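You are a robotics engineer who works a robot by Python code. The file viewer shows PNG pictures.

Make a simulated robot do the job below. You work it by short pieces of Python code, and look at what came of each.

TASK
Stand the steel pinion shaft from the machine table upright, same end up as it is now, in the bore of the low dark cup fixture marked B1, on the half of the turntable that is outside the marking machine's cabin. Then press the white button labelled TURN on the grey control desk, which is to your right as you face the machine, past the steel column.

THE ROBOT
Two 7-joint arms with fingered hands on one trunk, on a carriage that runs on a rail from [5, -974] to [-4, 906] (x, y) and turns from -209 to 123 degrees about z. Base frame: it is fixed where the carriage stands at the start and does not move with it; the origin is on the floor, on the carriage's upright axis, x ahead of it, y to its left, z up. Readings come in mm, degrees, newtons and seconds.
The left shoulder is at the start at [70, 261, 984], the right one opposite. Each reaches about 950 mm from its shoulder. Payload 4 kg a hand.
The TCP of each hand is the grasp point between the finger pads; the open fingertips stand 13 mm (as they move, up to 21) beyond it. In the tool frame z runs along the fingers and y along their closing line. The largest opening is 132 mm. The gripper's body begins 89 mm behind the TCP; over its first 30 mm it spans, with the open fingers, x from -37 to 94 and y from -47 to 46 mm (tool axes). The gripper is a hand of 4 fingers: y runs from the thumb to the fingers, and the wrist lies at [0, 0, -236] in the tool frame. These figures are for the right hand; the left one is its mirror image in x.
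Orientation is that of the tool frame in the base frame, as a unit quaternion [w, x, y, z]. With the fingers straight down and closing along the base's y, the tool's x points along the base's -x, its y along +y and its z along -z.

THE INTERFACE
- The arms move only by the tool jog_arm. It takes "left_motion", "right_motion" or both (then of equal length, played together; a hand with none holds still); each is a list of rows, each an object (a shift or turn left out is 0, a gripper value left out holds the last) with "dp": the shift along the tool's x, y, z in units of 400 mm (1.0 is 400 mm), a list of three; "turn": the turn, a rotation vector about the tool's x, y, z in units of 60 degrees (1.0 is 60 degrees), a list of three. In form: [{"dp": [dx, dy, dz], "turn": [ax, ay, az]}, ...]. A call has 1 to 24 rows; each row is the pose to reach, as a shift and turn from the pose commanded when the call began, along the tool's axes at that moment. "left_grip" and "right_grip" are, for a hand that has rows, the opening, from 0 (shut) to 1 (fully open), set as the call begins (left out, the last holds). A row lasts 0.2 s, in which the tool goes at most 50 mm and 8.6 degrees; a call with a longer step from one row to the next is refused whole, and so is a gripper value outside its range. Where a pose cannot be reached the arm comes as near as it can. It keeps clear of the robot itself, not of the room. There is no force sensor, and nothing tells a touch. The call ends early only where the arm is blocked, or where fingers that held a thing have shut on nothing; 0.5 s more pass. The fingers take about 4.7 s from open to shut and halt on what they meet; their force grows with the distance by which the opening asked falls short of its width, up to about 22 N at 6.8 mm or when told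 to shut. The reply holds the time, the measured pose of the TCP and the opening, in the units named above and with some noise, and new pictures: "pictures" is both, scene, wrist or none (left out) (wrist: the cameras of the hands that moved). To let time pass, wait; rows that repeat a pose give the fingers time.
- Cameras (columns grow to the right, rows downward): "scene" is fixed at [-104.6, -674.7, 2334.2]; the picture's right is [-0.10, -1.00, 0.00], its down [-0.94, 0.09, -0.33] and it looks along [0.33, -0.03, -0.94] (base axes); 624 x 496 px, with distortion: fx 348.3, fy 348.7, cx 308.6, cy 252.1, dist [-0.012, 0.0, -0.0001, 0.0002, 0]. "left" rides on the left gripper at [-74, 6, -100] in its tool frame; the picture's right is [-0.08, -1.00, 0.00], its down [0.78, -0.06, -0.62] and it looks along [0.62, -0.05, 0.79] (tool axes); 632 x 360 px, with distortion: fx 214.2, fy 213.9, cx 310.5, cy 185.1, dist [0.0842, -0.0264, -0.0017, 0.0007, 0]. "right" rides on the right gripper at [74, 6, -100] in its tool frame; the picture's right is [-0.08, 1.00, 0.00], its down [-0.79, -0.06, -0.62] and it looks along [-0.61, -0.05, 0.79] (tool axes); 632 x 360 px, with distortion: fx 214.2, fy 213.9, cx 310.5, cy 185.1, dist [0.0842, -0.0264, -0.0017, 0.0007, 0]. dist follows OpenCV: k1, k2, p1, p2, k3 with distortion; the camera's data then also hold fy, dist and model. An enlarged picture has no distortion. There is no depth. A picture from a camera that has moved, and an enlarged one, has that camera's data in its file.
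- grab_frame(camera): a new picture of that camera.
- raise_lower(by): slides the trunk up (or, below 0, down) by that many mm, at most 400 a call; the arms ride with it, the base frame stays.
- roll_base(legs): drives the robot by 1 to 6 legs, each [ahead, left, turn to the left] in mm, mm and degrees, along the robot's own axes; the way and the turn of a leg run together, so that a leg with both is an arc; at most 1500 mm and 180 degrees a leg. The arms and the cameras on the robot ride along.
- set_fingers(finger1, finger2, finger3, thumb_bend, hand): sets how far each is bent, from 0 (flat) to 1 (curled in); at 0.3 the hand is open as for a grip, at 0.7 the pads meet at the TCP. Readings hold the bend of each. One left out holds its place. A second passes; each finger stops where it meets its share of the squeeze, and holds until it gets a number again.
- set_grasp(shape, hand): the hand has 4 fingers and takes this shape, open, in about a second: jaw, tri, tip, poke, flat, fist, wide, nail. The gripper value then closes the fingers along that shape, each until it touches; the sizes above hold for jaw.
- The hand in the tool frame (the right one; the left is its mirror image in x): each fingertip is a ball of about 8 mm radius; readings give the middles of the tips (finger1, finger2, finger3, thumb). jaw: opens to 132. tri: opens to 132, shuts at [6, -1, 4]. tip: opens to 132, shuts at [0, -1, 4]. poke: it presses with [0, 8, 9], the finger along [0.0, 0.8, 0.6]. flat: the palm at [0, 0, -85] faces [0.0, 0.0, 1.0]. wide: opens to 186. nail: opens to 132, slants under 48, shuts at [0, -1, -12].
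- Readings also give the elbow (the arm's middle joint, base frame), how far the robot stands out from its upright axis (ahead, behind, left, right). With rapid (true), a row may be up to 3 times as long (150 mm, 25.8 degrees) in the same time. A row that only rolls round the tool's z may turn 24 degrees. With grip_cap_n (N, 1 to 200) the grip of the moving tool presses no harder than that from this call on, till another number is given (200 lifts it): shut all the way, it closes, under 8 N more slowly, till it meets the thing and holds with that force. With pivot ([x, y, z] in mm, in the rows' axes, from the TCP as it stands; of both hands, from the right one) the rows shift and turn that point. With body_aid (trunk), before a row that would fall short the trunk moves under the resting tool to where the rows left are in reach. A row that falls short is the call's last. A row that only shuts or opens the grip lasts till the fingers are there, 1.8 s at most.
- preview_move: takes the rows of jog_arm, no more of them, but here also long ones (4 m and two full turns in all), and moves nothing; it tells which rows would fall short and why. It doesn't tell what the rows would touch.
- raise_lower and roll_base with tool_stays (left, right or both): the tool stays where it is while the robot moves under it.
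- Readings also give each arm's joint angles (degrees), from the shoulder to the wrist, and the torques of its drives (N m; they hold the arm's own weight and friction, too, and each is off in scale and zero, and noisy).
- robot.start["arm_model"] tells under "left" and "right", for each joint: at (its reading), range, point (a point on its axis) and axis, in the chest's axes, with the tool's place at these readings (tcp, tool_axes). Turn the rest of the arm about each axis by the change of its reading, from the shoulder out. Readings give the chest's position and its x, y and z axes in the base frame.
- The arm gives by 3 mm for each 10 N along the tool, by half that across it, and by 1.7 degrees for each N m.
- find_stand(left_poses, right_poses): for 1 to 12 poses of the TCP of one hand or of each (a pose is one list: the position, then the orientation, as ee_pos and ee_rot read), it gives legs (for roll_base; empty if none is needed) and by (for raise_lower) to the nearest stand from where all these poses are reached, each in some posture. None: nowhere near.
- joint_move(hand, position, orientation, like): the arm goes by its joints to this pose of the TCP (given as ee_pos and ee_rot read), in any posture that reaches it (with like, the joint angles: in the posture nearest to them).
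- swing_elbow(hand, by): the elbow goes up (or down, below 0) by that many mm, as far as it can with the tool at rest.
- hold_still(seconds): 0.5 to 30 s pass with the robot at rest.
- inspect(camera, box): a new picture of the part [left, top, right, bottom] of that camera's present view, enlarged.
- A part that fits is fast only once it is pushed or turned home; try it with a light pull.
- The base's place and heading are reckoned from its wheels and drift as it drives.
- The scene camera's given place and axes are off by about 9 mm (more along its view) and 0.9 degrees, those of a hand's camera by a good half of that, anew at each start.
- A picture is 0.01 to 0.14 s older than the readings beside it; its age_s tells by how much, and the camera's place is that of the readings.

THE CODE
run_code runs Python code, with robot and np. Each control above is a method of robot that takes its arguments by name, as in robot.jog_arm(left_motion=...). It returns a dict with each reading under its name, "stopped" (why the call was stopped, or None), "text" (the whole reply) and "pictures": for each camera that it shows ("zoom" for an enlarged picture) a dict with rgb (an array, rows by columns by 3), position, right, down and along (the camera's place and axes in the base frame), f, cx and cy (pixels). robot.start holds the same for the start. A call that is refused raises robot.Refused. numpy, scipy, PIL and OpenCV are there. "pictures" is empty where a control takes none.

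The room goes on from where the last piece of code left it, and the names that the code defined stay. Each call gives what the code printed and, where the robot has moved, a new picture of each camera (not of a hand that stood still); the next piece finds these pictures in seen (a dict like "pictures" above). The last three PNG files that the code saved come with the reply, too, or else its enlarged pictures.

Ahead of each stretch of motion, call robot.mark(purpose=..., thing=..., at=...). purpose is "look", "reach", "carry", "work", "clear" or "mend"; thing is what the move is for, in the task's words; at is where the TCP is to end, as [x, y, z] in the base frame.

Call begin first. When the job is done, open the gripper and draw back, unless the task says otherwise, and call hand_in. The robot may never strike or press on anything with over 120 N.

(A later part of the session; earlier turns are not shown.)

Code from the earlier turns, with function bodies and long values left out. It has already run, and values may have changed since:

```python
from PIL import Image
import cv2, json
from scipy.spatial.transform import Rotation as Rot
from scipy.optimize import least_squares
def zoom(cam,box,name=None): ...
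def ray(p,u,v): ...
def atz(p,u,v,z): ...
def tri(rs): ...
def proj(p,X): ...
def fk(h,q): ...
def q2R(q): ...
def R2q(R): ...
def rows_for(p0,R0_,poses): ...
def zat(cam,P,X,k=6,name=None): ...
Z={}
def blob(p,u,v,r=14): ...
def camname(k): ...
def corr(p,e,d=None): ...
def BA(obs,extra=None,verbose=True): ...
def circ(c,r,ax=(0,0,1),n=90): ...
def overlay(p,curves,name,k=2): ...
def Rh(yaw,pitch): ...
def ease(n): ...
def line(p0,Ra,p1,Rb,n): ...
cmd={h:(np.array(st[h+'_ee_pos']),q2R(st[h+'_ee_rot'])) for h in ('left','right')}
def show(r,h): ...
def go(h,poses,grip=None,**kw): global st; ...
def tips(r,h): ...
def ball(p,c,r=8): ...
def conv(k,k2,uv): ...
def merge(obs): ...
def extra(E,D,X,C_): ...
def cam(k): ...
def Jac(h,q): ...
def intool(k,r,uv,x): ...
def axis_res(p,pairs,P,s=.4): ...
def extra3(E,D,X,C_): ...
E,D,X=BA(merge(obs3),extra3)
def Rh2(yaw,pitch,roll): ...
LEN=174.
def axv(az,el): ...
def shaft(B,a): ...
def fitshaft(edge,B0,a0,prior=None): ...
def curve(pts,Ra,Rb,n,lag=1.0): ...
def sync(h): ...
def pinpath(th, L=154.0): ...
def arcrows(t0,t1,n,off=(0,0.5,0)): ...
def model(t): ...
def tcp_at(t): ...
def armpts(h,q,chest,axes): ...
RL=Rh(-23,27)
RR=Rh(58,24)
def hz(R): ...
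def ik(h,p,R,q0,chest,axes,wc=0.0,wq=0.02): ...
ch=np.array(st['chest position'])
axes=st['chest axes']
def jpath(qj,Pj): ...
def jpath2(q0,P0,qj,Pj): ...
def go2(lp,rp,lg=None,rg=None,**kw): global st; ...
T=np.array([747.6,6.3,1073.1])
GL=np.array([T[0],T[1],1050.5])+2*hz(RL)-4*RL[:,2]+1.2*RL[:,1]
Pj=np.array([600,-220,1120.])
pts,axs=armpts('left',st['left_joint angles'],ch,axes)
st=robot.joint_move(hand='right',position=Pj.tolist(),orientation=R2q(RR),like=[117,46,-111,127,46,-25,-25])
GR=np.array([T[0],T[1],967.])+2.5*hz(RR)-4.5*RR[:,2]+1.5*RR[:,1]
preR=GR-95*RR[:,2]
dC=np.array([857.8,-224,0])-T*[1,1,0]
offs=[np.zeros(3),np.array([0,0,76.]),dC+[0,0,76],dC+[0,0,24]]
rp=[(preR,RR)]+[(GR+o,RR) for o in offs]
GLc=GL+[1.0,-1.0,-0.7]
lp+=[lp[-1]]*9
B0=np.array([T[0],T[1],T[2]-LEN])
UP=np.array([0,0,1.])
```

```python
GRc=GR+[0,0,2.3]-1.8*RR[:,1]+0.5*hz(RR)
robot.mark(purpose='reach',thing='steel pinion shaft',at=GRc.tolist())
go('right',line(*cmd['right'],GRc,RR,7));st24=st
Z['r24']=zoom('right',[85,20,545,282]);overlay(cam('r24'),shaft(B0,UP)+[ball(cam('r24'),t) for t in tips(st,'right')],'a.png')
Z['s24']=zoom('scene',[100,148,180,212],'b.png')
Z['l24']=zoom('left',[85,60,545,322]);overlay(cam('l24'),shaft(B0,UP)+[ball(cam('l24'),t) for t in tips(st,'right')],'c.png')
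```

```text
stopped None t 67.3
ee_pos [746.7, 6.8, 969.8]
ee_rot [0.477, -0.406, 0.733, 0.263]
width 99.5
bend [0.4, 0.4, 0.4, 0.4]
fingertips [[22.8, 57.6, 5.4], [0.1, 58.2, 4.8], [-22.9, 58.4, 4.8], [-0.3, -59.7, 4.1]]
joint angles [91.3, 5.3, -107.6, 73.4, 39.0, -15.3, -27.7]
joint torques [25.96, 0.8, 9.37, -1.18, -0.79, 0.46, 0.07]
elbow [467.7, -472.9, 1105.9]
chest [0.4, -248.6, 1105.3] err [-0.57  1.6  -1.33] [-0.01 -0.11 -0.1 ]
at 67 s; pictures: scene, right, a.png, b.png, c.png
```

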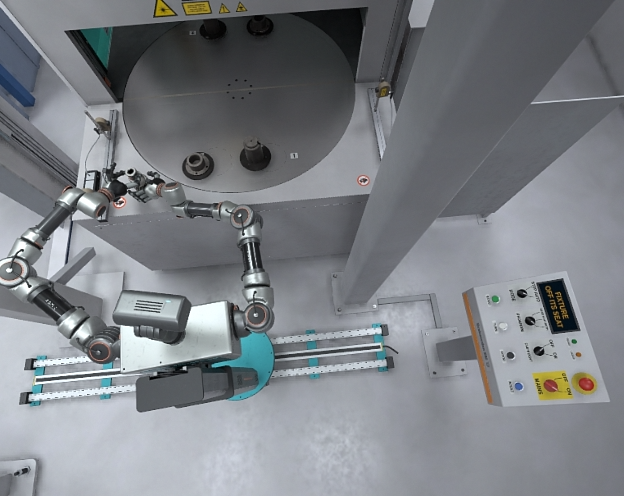

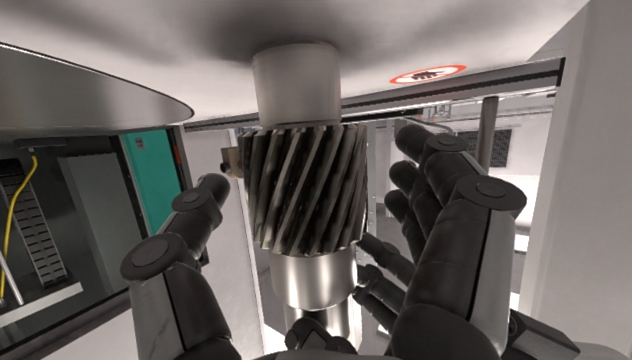

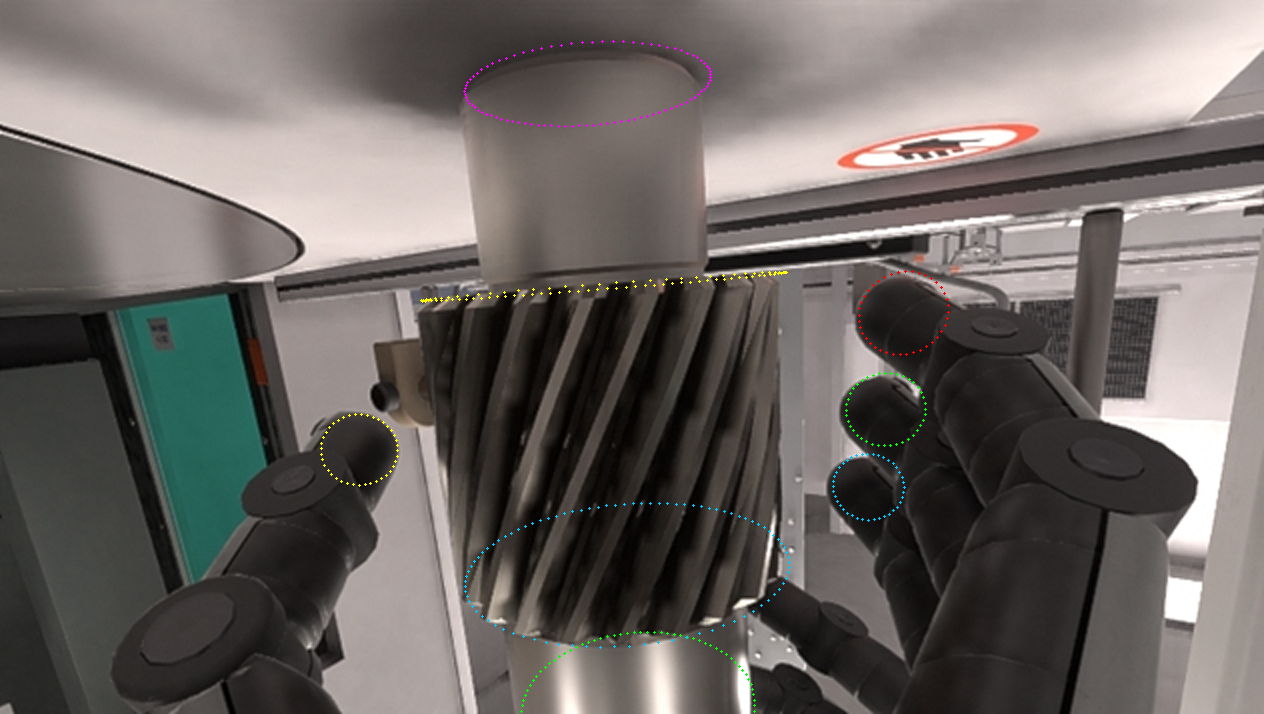

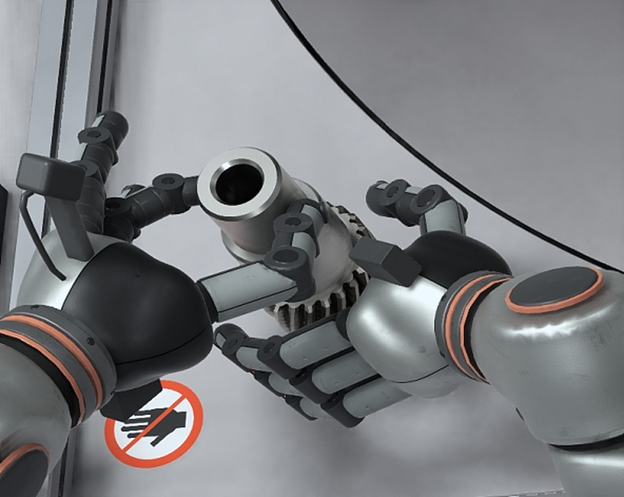

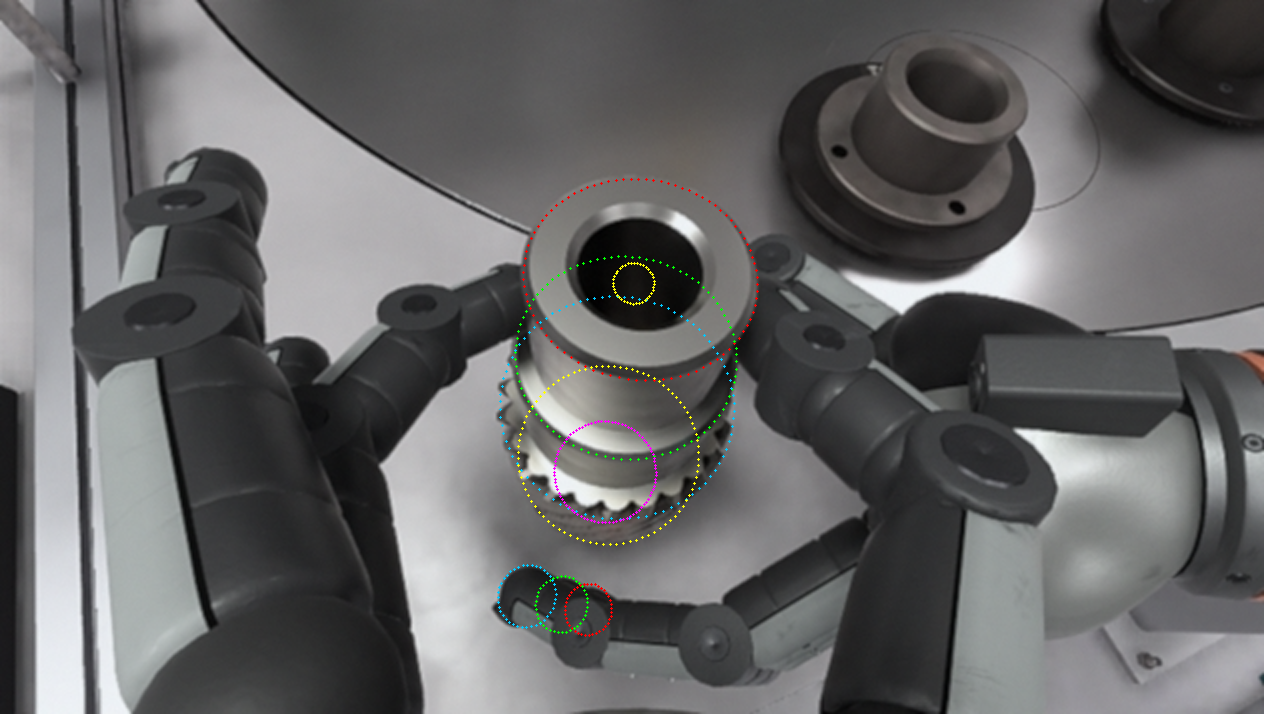

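```python
go('right',[cmd['right']],grip=0.0);st25=st
Z['r25']=zoom('right',[85,20,545,282]);Z['l25']=zoom('left',[85,60,545,322]);Z['s25']=zoom('scene',[100,148,180,212])
L0c=cmd['left'][0].copy();R0c=cmd['right'][0].copy()
robot.mark(purpose='carry',thing='steel pinion shaft',at=(R0c+dC+[0,0,24]).tolist())
go2(line(*cmd['left'],L0c+[0,0,13],RL,6),line(*cmd['right'],R0c+[0,0,13],RR,6));st26=st
Z['r26']=zoom('right',[85,20,545,282]);Z['l26']=zoom('left',[85,60,545,322]);Z['s26']=zoom('scene',[100,148,180,212])
Image.fromarray(np.hstack([np.vstack([Z['r25']['rgb'],Z['r26']['rgb']]),np.vstack([Z['l25']['rgb'],Z['l26']['rgb']])])).save('a.png')
Image.fromarray(np.hstack([Z['s25']['rgb'],Z['s26']['rgb']])).save('b.png')
```

```text
stopped None t 69.6
ee_pos [746.8, 7.3, 970.0]
ee_rot [0.477, -0.407, 0.733, 0.264]
width 63.3
bend [0.51, 0.51, 0.52, 0.5]
fingertips [[22.3, 38.7, 5.1], [0.0, 39.4, 4.4], [-22.6, 37.0, 5.9], [0.2, -42.8, 3.0]]
joint angles [91.4, 5.2, -107.7, 73.3, 39.1, -15.1, -27.7]
joint torques [26.52, 1.2, 8.54, -2.04, -0.63, 0.29, 0.0]
elbow [469.2, -471.8, 1104.3]
chest [0.5, -248.4, 1105.3] err [-0.47  2.1  -1.13] [ 0.02 -0.1   0.04]
stopped None t 71.3
ee_pos [751.6, 9.5, 1062.1]
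ee_rot [0.51, 0.17, 0.836, -0.106]
width 39.7
bend [0.23, 0.59, 0.26, 0.57]
fingertips [[-23.1, 81.6, 2.9], [0.3, 25.9, 4.8], [22.7, 78.9, 3.3], [-0.2, -29.5, 3.5]]
joint angles [118.8, 43.6, -121.8, 85.3, -84.9, 19.2, -71.6]
joint torques [35.03, -1.21, 20.53, -5.24, 1.06, -2.42, -0.22]
elbow [286.0, 279.2, 1226.0]
chest [4.6, -248.1, 1103.7] err [ 3.97  2.48 -2.52] [-0.13  0.26 -0.12]
stopped None t 71.3
ee_pos [749.5, 6.5, 979.2]
ee_rot [0.473, -0.407, 0.735, 0.265]
width 63.7
bend [0.51, 0.51, 0.52, 0.5]
fingertips [[22.3, 38.7, 5.1], [0.0, 39.4, 4.4], [-22.6, 37.0, 5.9], [0.2, -42.8, 3.0]]
joint angles [93.3, 5.3, -108.5, 74.0, 41.2, -15.1, -27.7]
joint torques [39.79, 1.65, 18.03, -4.36, -2.22, 2.23, 0.04]
elbow [468.0, -474.6, 1115.2]
chest [4.6, -248.1, 1103.7] err [ 2.23  1.3  -4.93] [-0.14  0.39  0.12]
at 71 s; pictures: scene, right, left, a.png, b.png
```

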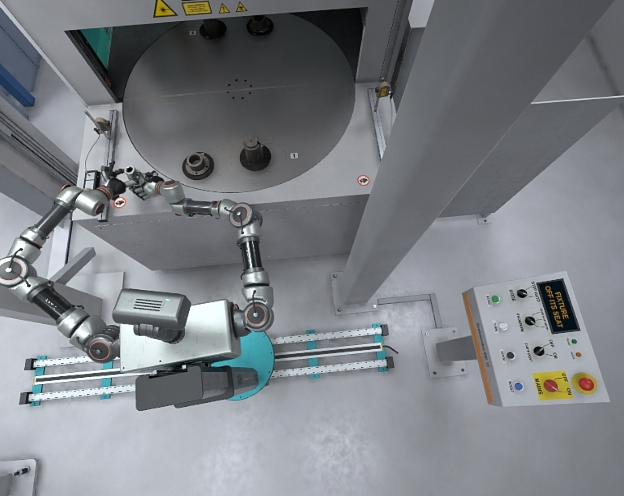

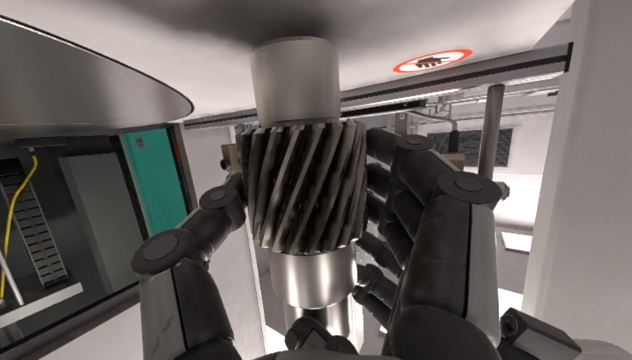

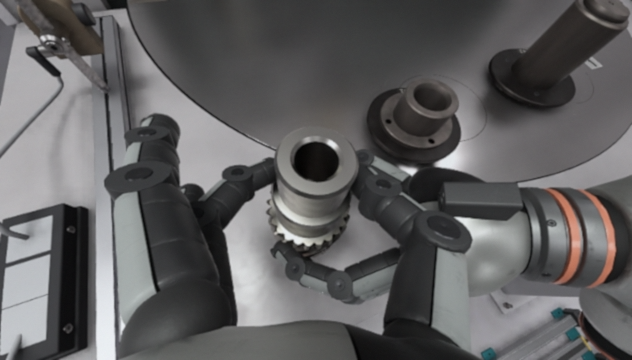

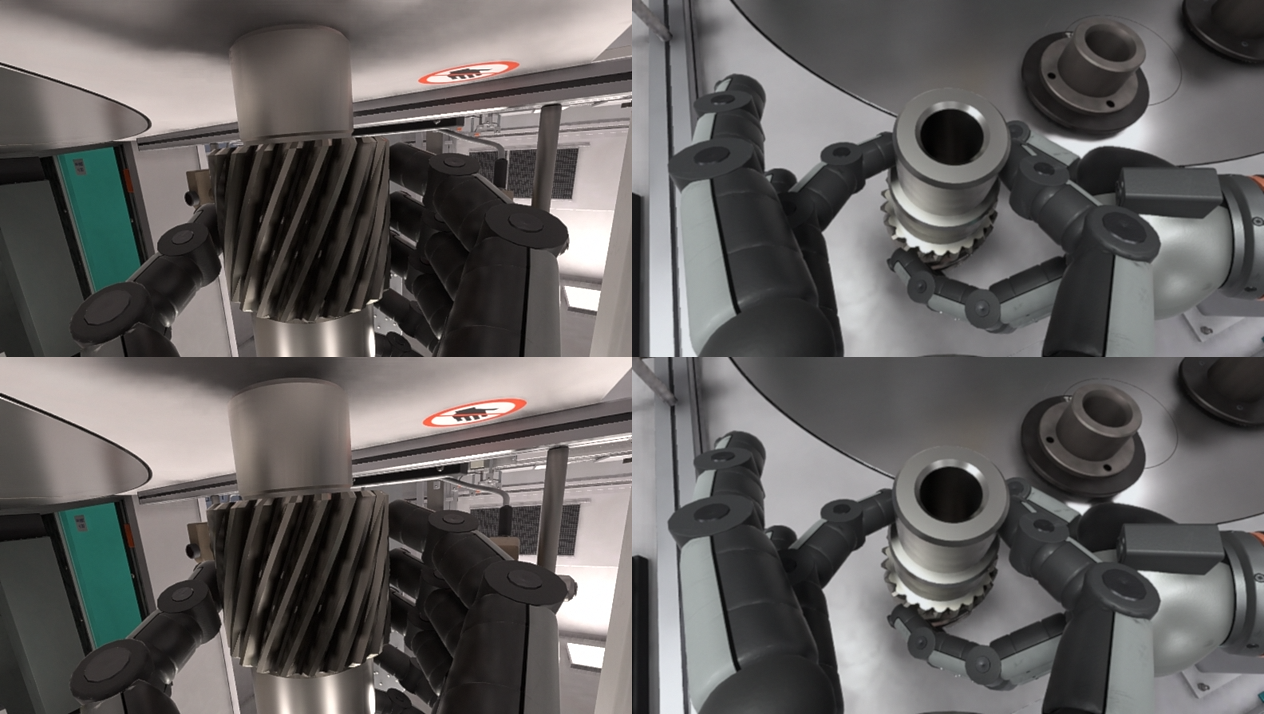

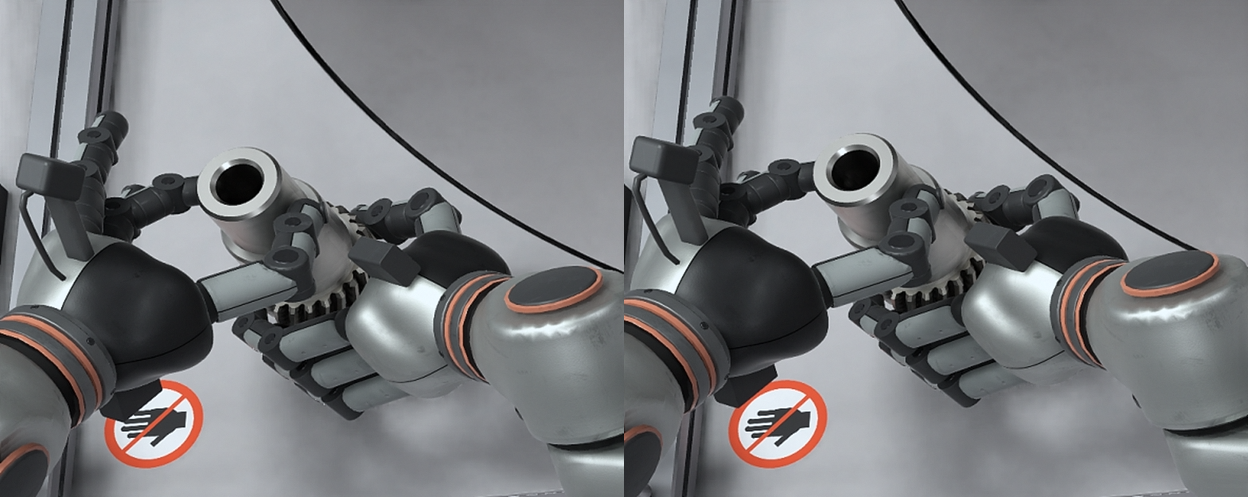

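```python
def shift(a,b,box):
    x0,y0,x1,y1=box;ga=a['rgb'].mean(2).astype(np.float32);gb=b['rgb'].mean(2).astype(np.float32)
    m=cv2.matchTemplate(gb[y0-20:y1+20,x0-20:x1+20],ga[y0:y1,x0:x1],cv2.TM_CCOEFF_NORMED);j,i=np.unravel_index(m.argmax(),m.shape)
    sub=lambda l,c,r:(l-r)/(2*(l-2*c+r))
    if 0<i<40 and 0<j<40: return np.array([i-20+sub(*m[j,i-1:i+2]),j-20+sub(*m[j-1:j+2,i]),m.max()])
    return np.array([i-20,j-20,m.max()])
st=robot.hold_still(seconds=2);print(st['time'],st['left_joint torques'],st['right_joint torques'],st['left_ee_pos'],st['right_ee_pos'])
Z['r27']=zoom('right',[85,20,545,282],'a.png');Z['l27']=zoom('left',[85,60,545,322])
for a,b in (('25','26'),('26','27')): print(shift(Z['r'+a],Z['r'+b],(245,115,345,175)),shift(Z['l'+a],Z['l'+b],(275,100,365,185)))
```

```text
73.3 [33.53, -1.05, 18.85, -4.33, 0.93, -1.96, -0.25] [40.74, 1.38, 19.44, -3.85, -2.55, 2.61, -0.01] [751.1, 10.0, 1061.7] [749.0, 7.0, 979.3]
[-1.04 -2.49  0.98] [-0.73  0.64  0.99]
[-0.79 -0.99  0.99] [0.04 0.04 1.  ]
at 73 s; pictures: scene, a.png
```

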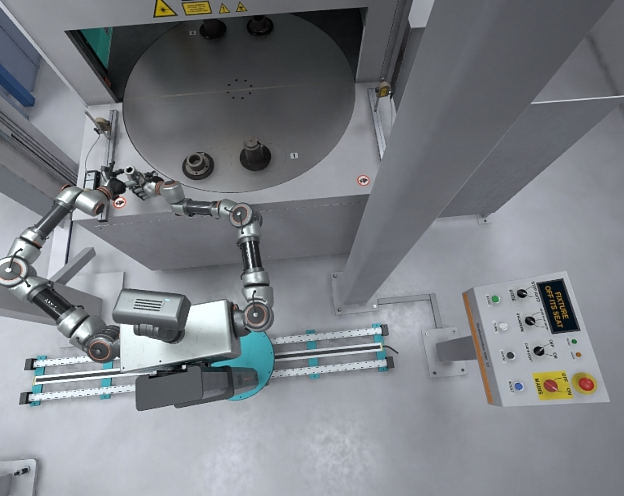

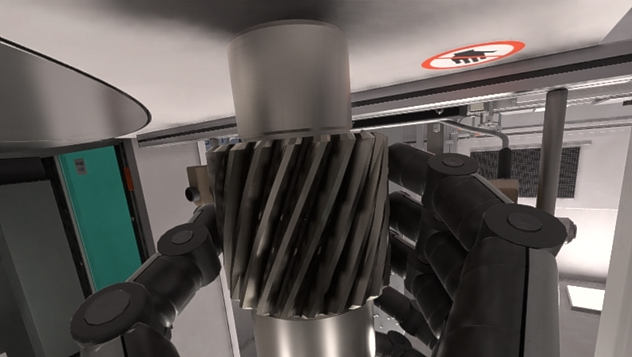

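```python
n=23
path=[p for p,_ in curve([[0,0,13.],[0,0,84.],dC*0.45+[0,0,84],dC+[0,0,80]],RR,RR,n)]
cl=np.array([-4.3,-1.0,0]);cr=np.array([-2.8,0.3,0])
lp=[(L0c+p+cl*s+[0,0,2.2*min(1,(i+1)/3)],RL) for i,(p,s) in enumerate(zip(path,ease(n)))]
rp=[(R0c+p+cr*s,RR) for p,s in zip(path,ease(n))]
print([(round(np.linalg.norm((p-dC)[:2])),round(894+p[2])) for p in path[::2]])
pv=robot.preview_move(left_motion=rows_for(*cmd['left'],lp),right_motion=rows_for(*cmd['right'],rp))['text'];print(pv)
if pv.startswith('every row'):
    robot.mark(purpose='carry',thing='steel pinion shaft',at=rp[-1][0].tolist())
    go2(lp,rp);st28=st
    Z['r28']=zoom('right',[85,20,545,282]);Z['l28']=zoom('left',[85,60,545,322],'c.png')
    print(shift(Z['r25'],Z['r28'],(245,115,345,175)),shift(Z['l25'],Z['l28'],(275,100,365,185)))
    Z['r28b']=zoom('right',[185,0,405,125],'a.png');Z['s28']=zoom('scene',[135,110,235,190],'b.png')
```

```text
[(255, 908), (255, 916), (250, 930), (239, 944), (219, 957), (189, 967), (151, 973), (110, 975), (68, 975), (33, 975), (9, 974), (0, 974)]
every row is in reach
left fingertips at the last pose, as now bent (base frame): [[897.0, -153.0, 1154.0], [867.0, -200.0, 1133.0], [877.0, -147.0, 1113.0], [844.0, -251.0, 1134.0]]
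right fingertips at the last pose, as now bent (base frame): [[819.0, -207.0, 1027.0], [823.0, -199.0, 1048.0], [830.0, -192.0, 1069.0], [892.0, -244.0, 1049.0]]
stopped None t 78.3
ee_pos [856.7, -222.2, 1130.8]
ee_rot [0.51, 0.17, 0.837, -0.105]
width 39.0
bend [0.23, 0.59, 0.26, 0.57]
fingertips [[-23.1, 81.6, 2.9], [0.3, 25.9, 4.8], [22.7, 78.9, 3.3], [-0.2, -29.5, 3.5]]
joint angles [112.2, 6.2, -112.7, 46.6, -75.2, 29.7, -73.5]
joint torques [48.72, 5.72, 18.56, -8.01, 1.44, -3.69, -0.14]
elbow [396.5, 60.5, 1235.1]
chest [4.7, -248.9, 1104.9] err [ 3.17  2.08 -3.02] [-0.02  0.29 -0.04]
stopped None t 78.3
ee_pos [856.6, -222.7, 1048.0]
ee_rot [0.475, -0.406, 0.734, 0.265]
width 63.4
bend [0.51, 0.51, 0.52, 0.5]
fingertips [[22.3, 38.7, 5.1], [0.0, 39.4, 4.4], [-22.6, 37.0, 5.9], [0.2, -42.8, 3.0]]
joint angles [112.2, 17.7, -141.7, 65.3, 42.6, 23.3, -11.5]
joint torques [36.21, 1.11, 11.35, -9.79, 1.61, 0.45, 0.08]
elbow [448.0, -565.6, 1216.0]
chest [4.7, -248.9, 1104.9] err [ 1.93  2.1  -3.13] [0.04 0.2  0.02]
[-1.76 -3.08  0.93] [-1.32  1.89  0.98]
at 78 s; pictures: scene, right, left, c.png, a.png, b.png
```

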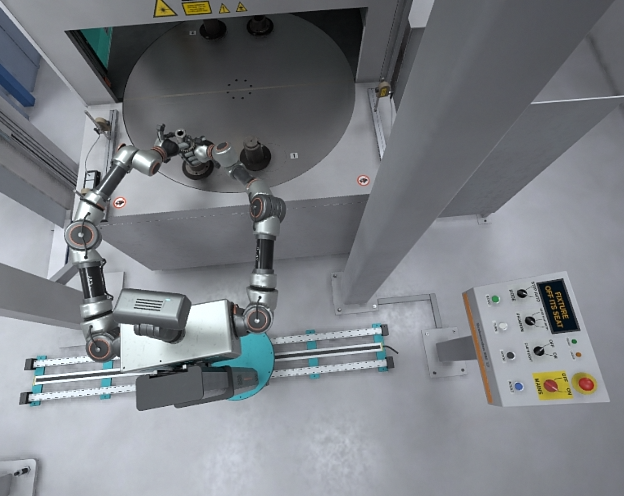

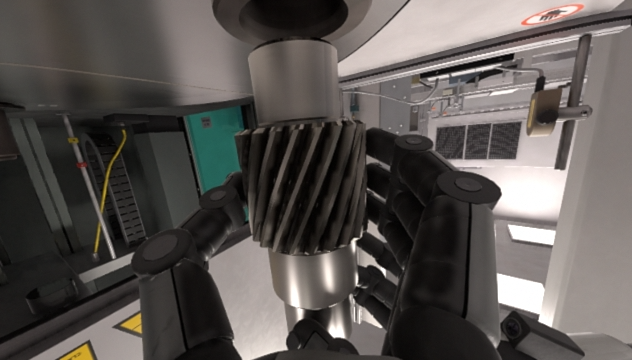

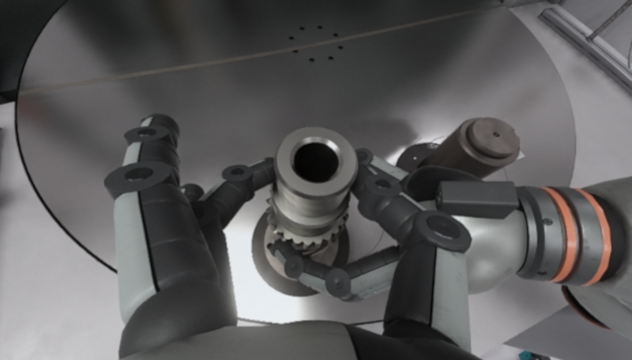

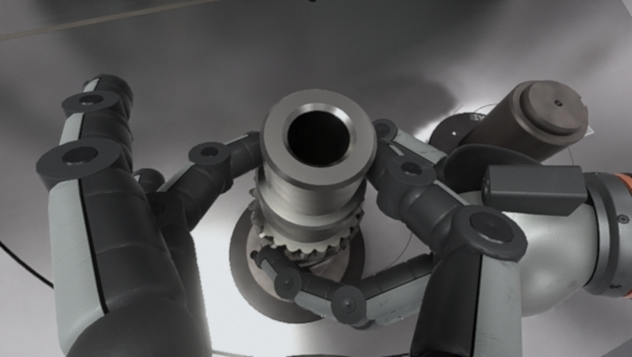

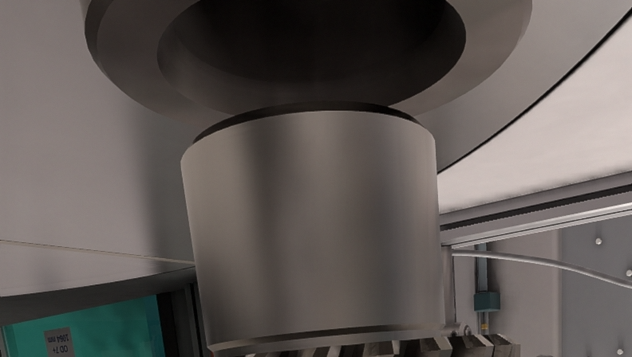

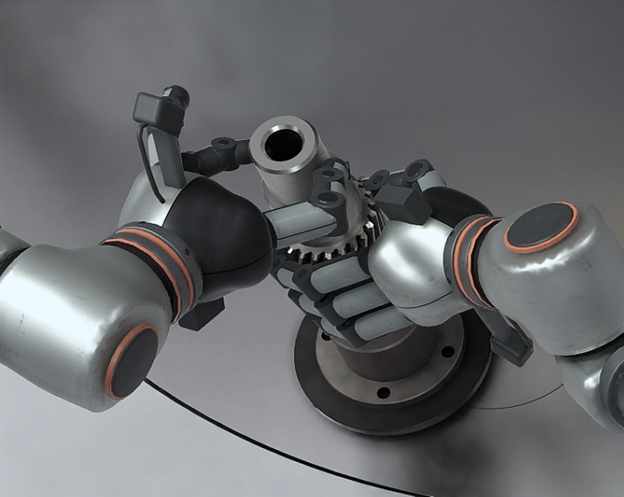

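```python
def fitcirc(p,uvs,c0,r,zfix=None):
    def f(x):
        c=proj(p,circ(x,r,n=360)).astype(np.float32)
        res=[cv2.pointPolygonTest(c,(float(u),float(v)),True) for u,v in uvs]
        if zfix is not None: res.append((x[2]-zfix)/.3)
        return np.array(res)
    s=least_squares(f,c0,jac=lambda x:np.array([(f(x+d)-f(x-d))/.1 for d in np.eye(3)*.05]).T);return s.x,s.fun.round(1)
p=cam('r28b')
cc,res=fitcirc(p,[(157.5,55),(165,27),(198,1),(466,37),(459,14),(444,1),(180,94),(428,82),(452,62)],np.array([857.8,-224,962.]),26.4);print(cc,res)
jb,res=fitcirc(p,[(181,160),(192,147),(240,122),(310,111),(380,114),(420,125),(435,142)],np.array([857.8,-224,977.]),22.8);print(jb,res)
print('journal-cup',jb-cc,(jb-cc)@hz(RR),(jb-cc)@RR[:,1])
Tt=tri([ray(cam('s28'),283,143.5),ray(cam('l28'),318,134.5)]);print(Tt)
Bn=jb-[0,0,2]
q=dict(p);q['rgb']=(255*(p['rgb']/255.)**.6).astype(np.uint8)
overlay(q,[circ(cc,26.4),circ(cc-[0,0,1.7],37.3),circ(jb,22.8),circ(jb+[0,0,32],22.8),circ(cc-[0,0,8],23.5)],'a.png')
Bc=np.array([857.8,-224,975.5])
overlay(cam('s28'),shaft(Bc,UP),'b.png')
overlay(cam('l28'),shaft(Bc,UP)+[circ([857.8,-224,907],75),circ([857.8,-224,920],56)],'c.png')
```

```text
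[ 859.18 -225.3   964.47] [ 0.6 -0.4  1.8 -2.2 -1.7  0.9 -2.7  3.2  2. ]
[ 860.82 -226.18  980.2 ] [-1.2  2.1 -0.4 -0.3 -0.1 -0.8  0.6]
journal-cup [ 1.65 -0.88 15.72] 0.12330250803892993 -1.8632271826839042
(array([ 858.1 , -224.23, 1148.72]), [np.float64(0.16715361534130105), np.float64(0.16715361534136797)])
at 78 s; pictures: a.png, b.png, c.png
```

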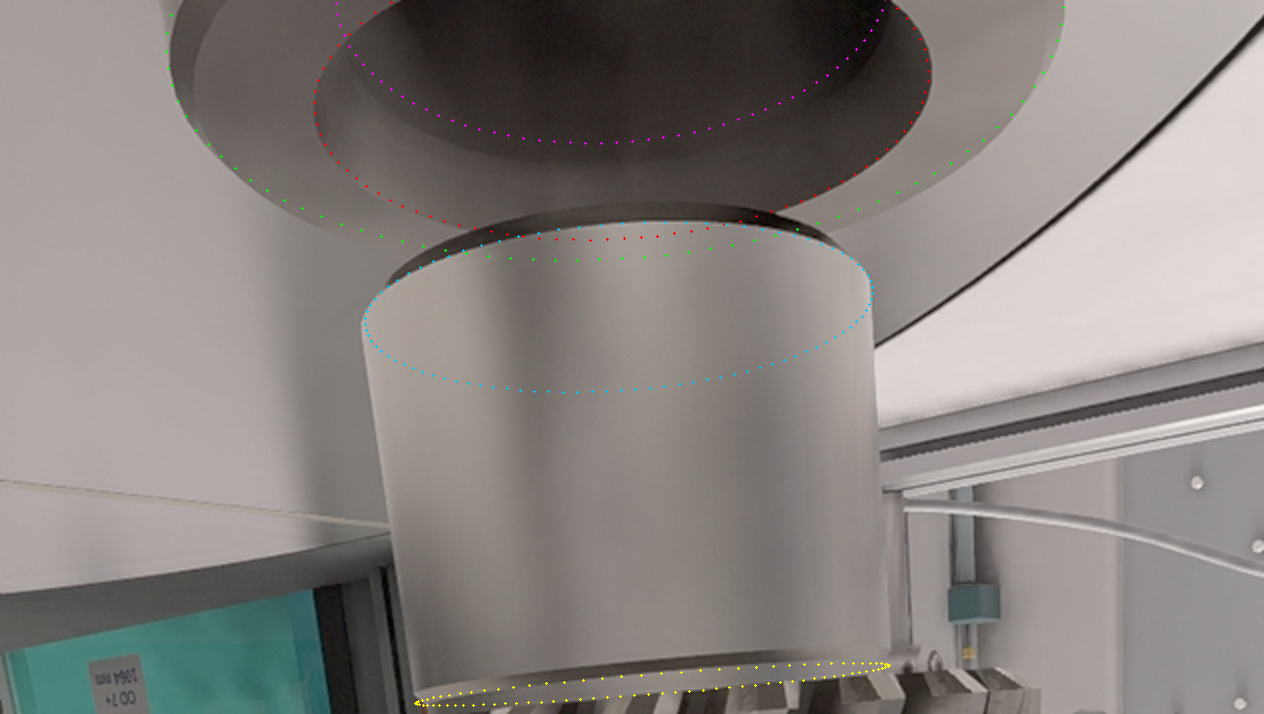

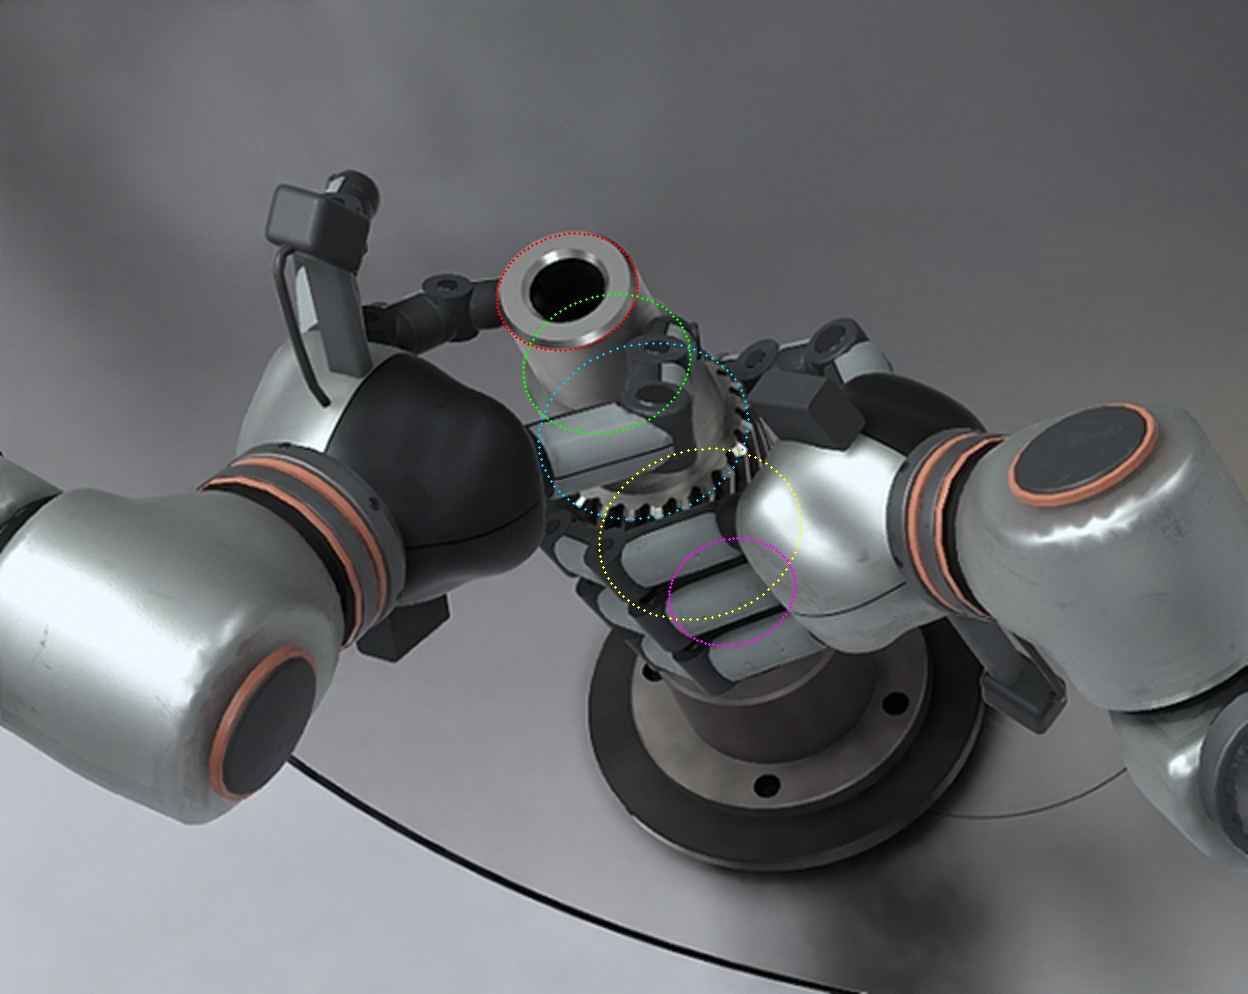

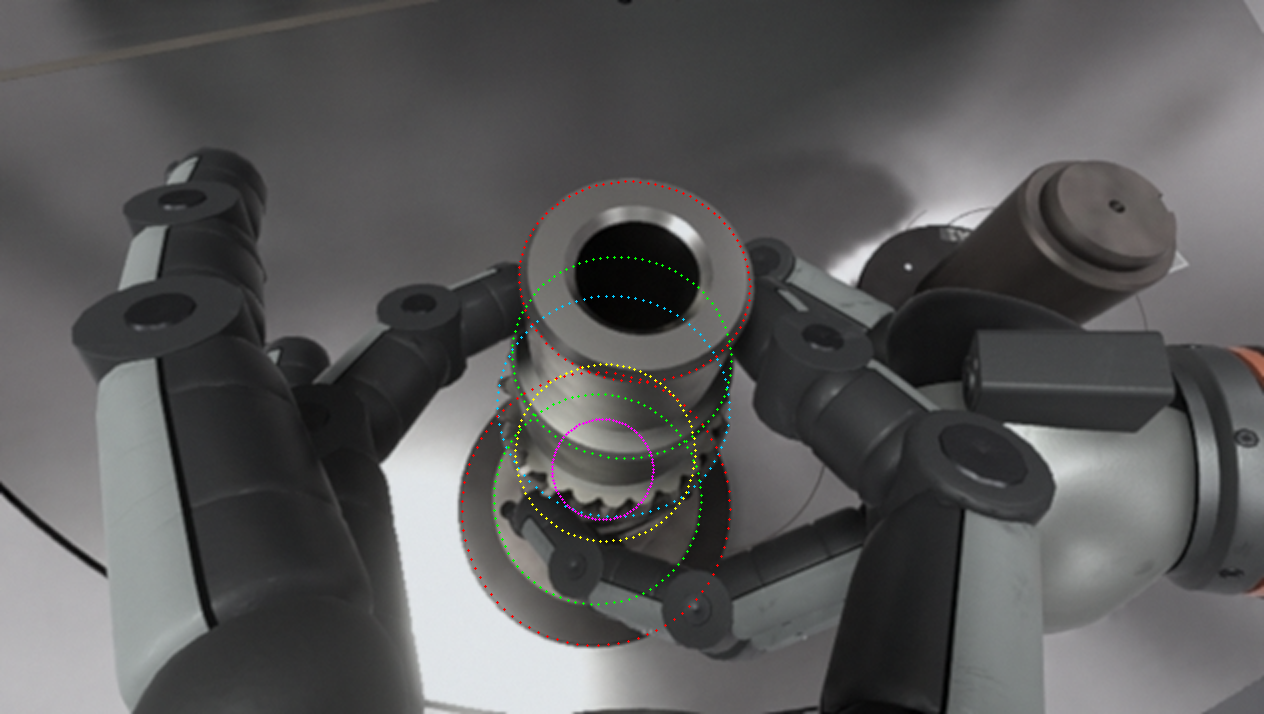

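```python
def both(dl,dr,dz,n,k=3):
    l0,r0=cmd['left'][0],cmd['right'][0]
    lp=[(l0+np.array(dl)*min(1,(i+1)/k)+[0,0,dz*s],RL) for i,s in enumerate(ease(n))]
    rp=[(r0+np.array(dr)*min(1,(i+1)/k)+[0,0,dz*s],RR) for i,s in enumerate(ease(n))]
    return lp,rp
robot.mark(purpose='carry',thing='steel pinion shaft',at=[856,-223,996])
go2(*both(0.25*RR[:,1]+[0,0,-0.7],1.15*RR[:,1],-29,9));st29=st
Z['r29']=zoom('right',[85,20,545,282]);Z['l29']=zoom('left',[85,60,545,322])
print(shift(Z['r25'],Z['r29'],(245,115,345,175)),shift(Z['l25'],Z['l29'],(275,100,365,185)))
Z['r29b']=zoom('right',[185,10,405,135],'a.png')
```

```text
stopped None t 80.3
ee_pos [855.2, -222.9, 1100.7]
ee_rot [0.51, 0.17, 0.837, -0.105]
width 39.0
bend [0.23, 0.59, 0.26, 0.57]
fingertips [[-23.1, 81.6, 2.9], [0.3, 25.9, 4.8], [22.7, 78.9, 3.3], [-0.2, -29.5, 3.5]]
joint angles [111.1, 6.7, -114.7, 48.9, -78.0, 26.7, -69.6]
joint torques [47.12, 4.37, 17.88, -7.6, 1.04, -3.22, -0.15]
elbow [396.1, 64.2, 1227.6]
chest [4.7, -249.0, 1105.3] err [ 1.88  1.25 -3.42] [-0.02  0.29 -0.04]
stopped None t 80.3
ee_pos [856.4, -222.7, 1018.6]
ee_rot [0.474, -0.405, 0.735, 0.266]
width 63.4
bend [0.51, 0.51, 0.52, 0.5]
fingertips [[22.3, 38.7, 5.1], [0.0, 39.4, 4.4], [-22.6, 37.0, 5.9], [0.2, -42.8, 3.0]]
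joint angles [106.7, 20.1, -135.0, 64.3, 33.2, 21.0, -8.7]
joint torques [37.98, 1.14, 13.15, -9.24, 1.45, 0.63, 0.01]
elbow [450.5, -577.5, 1185.4]
chest [4.7, -249.0, 1105.3] err [ 2.71  1.49 -3.53] [ 0.1   0.42 -0.03]
[-1.3  -3.97  0.93] [-1.15  1.53  0.97]
at 80 s; pictures: scene, right, left, a.png
```

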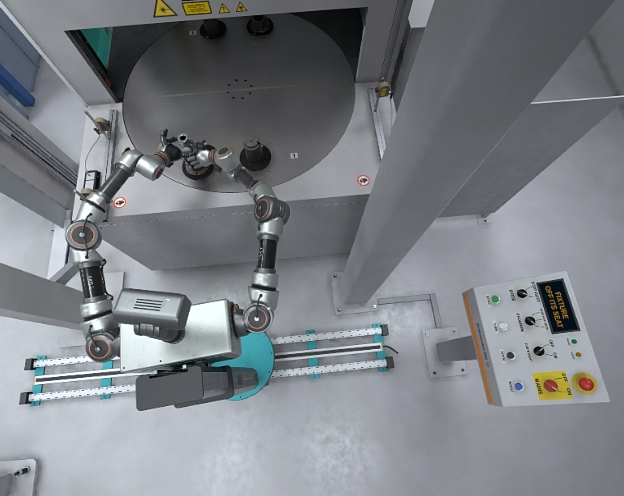

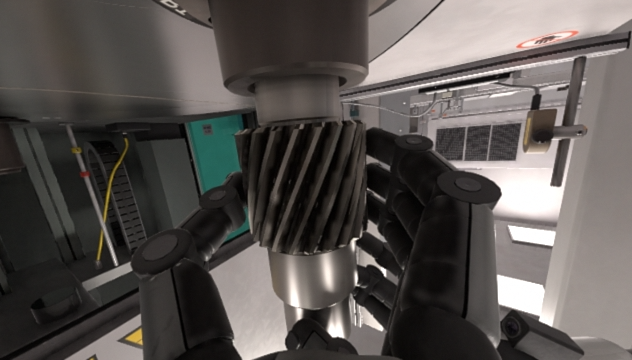

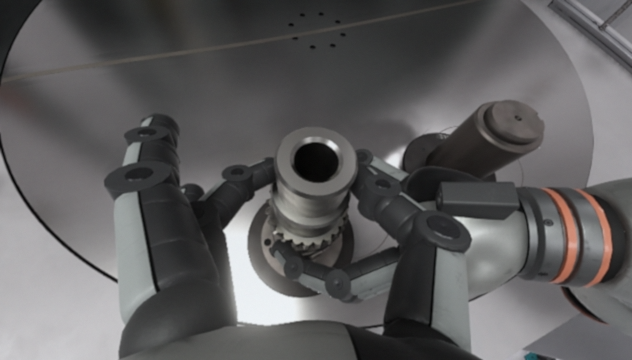

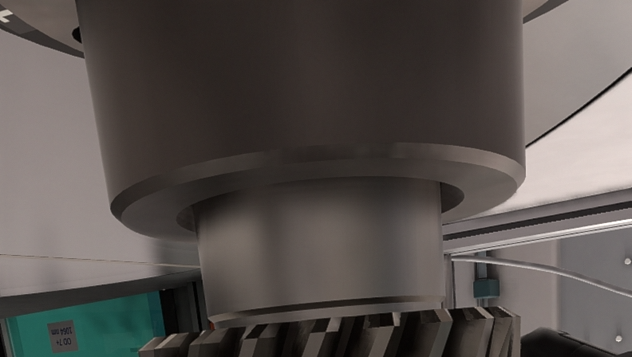

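```python
l0,r0=cmd['left'][0],cmd['right'][0]
zs=[2,6,11,15.5,19,21.3,23,24.3,25]
lp=[(l0+[2.8*np.clip((z-21.3)/3.7,0,1),0,-z*26/25]+0.2*RR[:,1],RL) for z in zs]
rp=[(r0+[2.2*np.clip((z-21.3)/3.7,0,1),0,-z]+0.3*RR[:,1],RR) for z in zs]
go2(lp,rp);st30=st
Z['r30']=zoom('right',[85,20,545,282]);Z['l30']=zoom('left',[85,60,545,322])
print(shift(Z['r25'],Z['r30'],(245,150,345,220)),shift(Z['l25'],Z['l30'],(275,100,365,185)))
Z['r30b']=zoom('right',[185,50,405,175],'a.png')
```

```text
stopped None t 82.3
ee_pos [855.6, -222.3, 1081.1]
ee_rot [0.512, 0.169, 0.835, -0.106]
width 38.8
bend [0.26, 0.59, 0.27, 0.57]
fingertips [[-22.8, 78.4, 3.8], [0.3, 25.9, 4.8], [23.2, 77.8, 4.1], [-0.2, -29.5, 3.5]]
joint angles [109.7, 6.7, -115.8, 49.5, -79.8, 24.5, -67.7]
joint torques [36.25, 3.56, 12.39, -4.82, 0.96, -1.19, -0.25]
elbow [401.0, 64.3, 1220.2]
chest [2.2, -248.3, 1103.8] err [-0.35  1.75  2.98] [-0.24  0.02 -0.02]
stopped None t 82.3
ee_pos [855.0, -223.2, 997.6]
ee_rot [0.475, -0.405, 0.735, 0.266]
width 63.4
bend [0.51, 0.51, 0.52, 0.5]
fingertips [[22.3, 38.7, 5.1], [0.0, 39.4, 4.4], [-22.6, 37.0, 5.9], [0.2, -42.8, 3.0]]
joint angles [103.5, 20.3, -133.0, 63.4, 32.8, 20.4, -10.7]
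joint torques [30.87, 1.59, 8.92, -6.58, 0.59, -0.01, -0.09]
elbow [454.8, -578.0, 1167.6]
chest [2.2, -248.3, 1103.8] err [-0.64  0.83  0.47] [ 0.14  0.33 -0.06]
[-1.15 -1.4   0.95] [-0.43 -0.04  0.98]
at 82 s; pictures: scene, right, left, a.png
```

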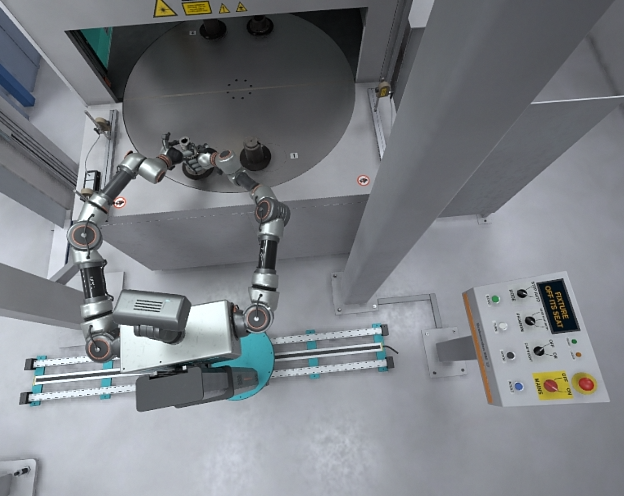

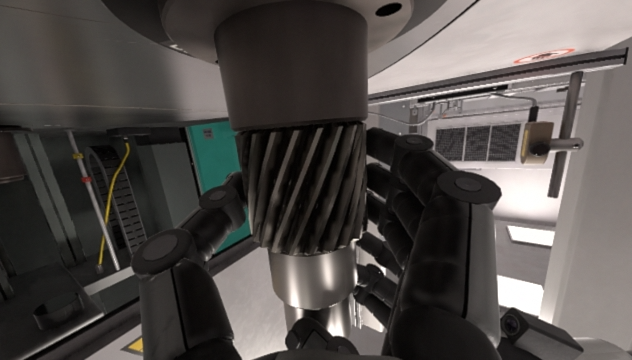

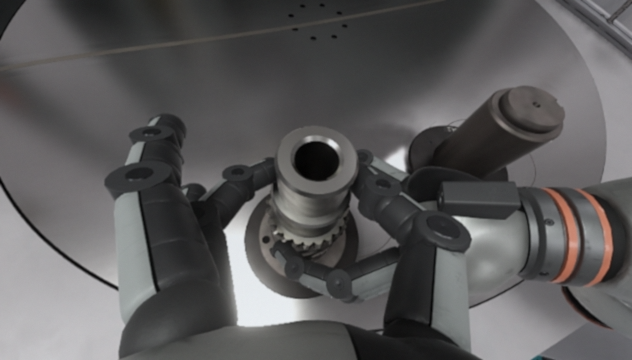

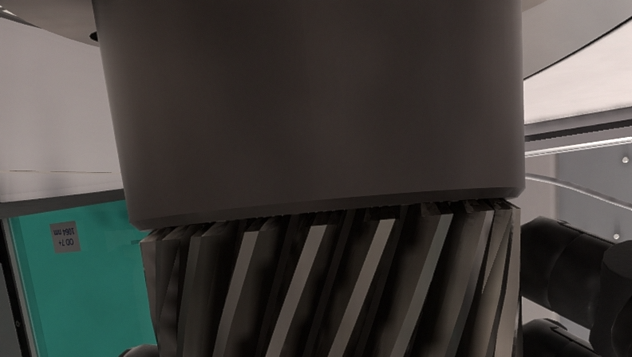

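```python
LF=np.array([545,10,1190.]);RF=np.array([480,-630,1090.]);RRF=Rh(-40,63)
robot.mark(purpose='clear',thing='steel pinion shaft',at=LF.tolist())
go2([(cmd['left'][0]+[0,0,2],RL)],[(cmd['right'][0]+[0,0,0],RR)],lg=0.52,rg=0.74)
n=24
lp=curve([cmd['left'][0],cmd['left'][0]-170*RL[:,2],LF],RL,RL,n)
r0=cmd['right'][0]
rp=curve([r0,r0-230*RR[:,2],[560,-450,1130],RF],RR,RRF,n,lag=1.7)
print([(p.round(0).tolist(),round(np.degrees(np.arctan2(R[1,2],R[0,2])))) for p,R in rp[::2]])
print(robot.preview_move(left_motion=rows_for(*cmd['left'],lp),right_motion=rows_for(*cmd['right'],rp))['text'])
```

```text
stopped None t 83.1
ee_pos [854.8, -222.4, 1080.6]
ee_rot [0.511, 0.17, 0.836, -0.105]
width 44.4
bend [0.26, 0.57, 0.27, 0.55]
fingertips [[-22.8, 78.4, 3.8], [-0.3, 28.7, 6.7], [23.2, 77.8, 4.1], [-0.6, -32.4, 3.6]]
joint angles [109.6, 6.6, -115.8, 49.5, -79.8, 24.6, -67.8]
joint torques [34.3, 3.3, 10.33, -3.83, 0.81, -0.72, -0.27]
elbow [402.5, 63.3, 1215.2]
chest [0.3, -249.1, 1104.2] err [-1.15  1.65  0.48] [-0.05  0.14 -0.05]
stopped None t 83.1
ee_pos [855.5, -223.9, 995.8]
ee_rot [0.477, -0.405, 0.733, 0.266]
width 69.7
bend [0.5, 0.49, 0.51, 0.48]
fingertips [[22.8, 41.9, 5.4], [-0.5, 43.0, 5.3], [-22.5, 39.9, 5.8], [-0.6, -45.7, 5.0]]
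joint angles [103.2, 20.3, -132.7, 63.2, 32.7, 20.2, -11.0]
joint torques [27.15, -0.19, 7.59, -4.22, 0.14, 0.23, 0.0]
elbow [455.3, -578.8, 1164.4]
chest [0.3, -249.1, 1104.2] err [-0.14  0.13 -1.33] [ 0.3   0.06 -0.02]
[([854.0, -227.0, 999.0], 58), ([841.0, -246.0, 1009.0], 58), ([816.0, -279.0, 1027.0], 56), ([779.0, -320.0, 1048.0], 53), ([734.0, -362.0, 1069.0], 47), ([682.0, -405.0, 1087.0], 39), ([630.0, -448.0, 1099.0], 28), ([582.0, -491.0, 1105.0], 15), ([541.0, -533.0, 1105.0], 1), ([511.0, -574.0, 1100.0], -15), ([491.0, -608.0, 1095.0], -29), ([481.0, -627.0, 1091.0], -39)]
every row is in reach
left fingertips at the last pose, as now bent (base frame): [[588.0, 85.0, 1211.0], [562.0, 42.0, 1188.0], [568.0, 93.0, 1170.0], [533.0, -24.0, 1189.0]]
right fingertips at the last pose, as now bent (base frame): [[496.0, -581.0, 1074.0], [512.0, -595.0, 1085.0], [527.0, -609.0, 1094.0], [449.0, -669.0, 1086.0]]
at 83 s; pictures: scene, right, left
```

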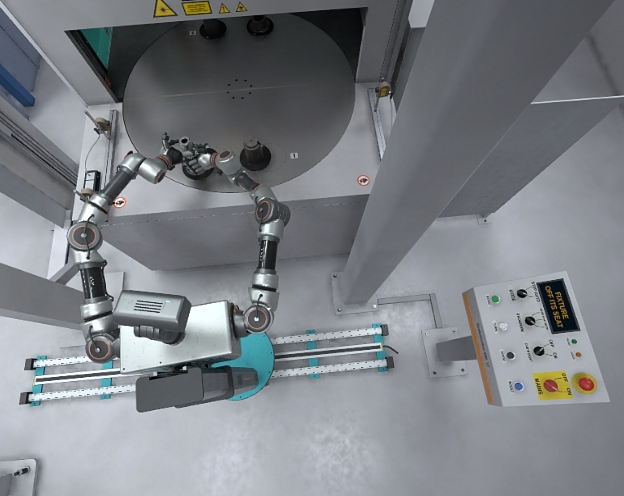

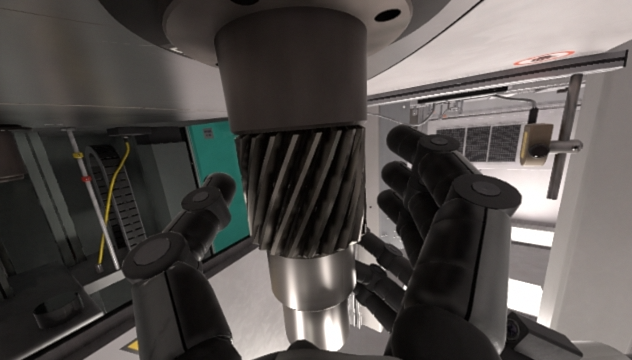

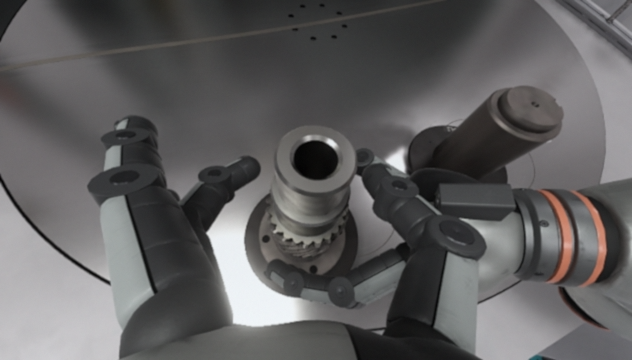

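```python
Rs=[RR]+[R for _,R in rp];print(max(np.degrees(Rot.from_matrix(a.T@b).magnitude()) for a,b in zip(Rs,Rs[1:])))
robot.mark(purpose='clear',thing='steel pinion shaft',at=RF.tolist())
go2(lp,rp)
Z['s31']=zoom('scene',[150,120,250,200]);overlay(cam('s31'),shaft(np.array([857.8,-224,925.2]),UP)+[circ(X[c],5,n=20) for c in ('c1','c2')],'a.png')
Z['s31_d']=zoom('scene',[460,265,624,415],'b.png');print(st['stands out'])
```

```text
7.935470803669406
stopped None t 89.4
ee_pos [545.0, 10.5, 1190.6]
ee_rot [0.511, 0.17, 0.836, -0.105]
width 68.2
bend [0.02, 0.49, 0.01, 0.5]
fingertips [[-23.1, 101.2, -10.9], [0.4, 42.4, 4.7], [22.5, 102.4, -11.7], [-0.4, -43.1, 2.5]]
joint angles [146.0, 63.0, -118.5, 116.5, -88.2, 42.6, -57.2]
joint torques [16.53, -7.24, 11.98, -4.19, 0.23, -0.73, -0.25]
elbow [136.7, 347.9, 1255.7]
chest [0.5, -249.0, 1104.7] err [0.  0.5 0.6] [-0.05  0.14 -0.05]
stopped None t 89.4
ee_pos [480.6, -628.9, 1089.2]
ee_rot [0.218, 0.332, 0.914, -0.08]
width 96.6
bend [0.41, 0.41, 0.41, 0.41]
fingertips [[22.3, 56.4, 4.5], [0.6, 56.7, 5.3], [-22.9, 56.5, 6.2], [0.2, -58.1, 4.3]]
joint angles [150.6, 71.2, -119.4, 139.6, 97.4, -104.0, 15.7]
joint torques [9.59, -10.59, 6.7, -4.08, -1.35, 0.04, -0.02]
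elbow [210.1, -838.2, 1224.0]
chest [0.5, -249.0, 1104.7] err [ 0.6  1.1 -0.8] [0.02 0.16 0.05]
[625.0, 219.0, 1370.0, 942.0]
at 89 s; pictures: scene, right, left, a.png, b.png
```

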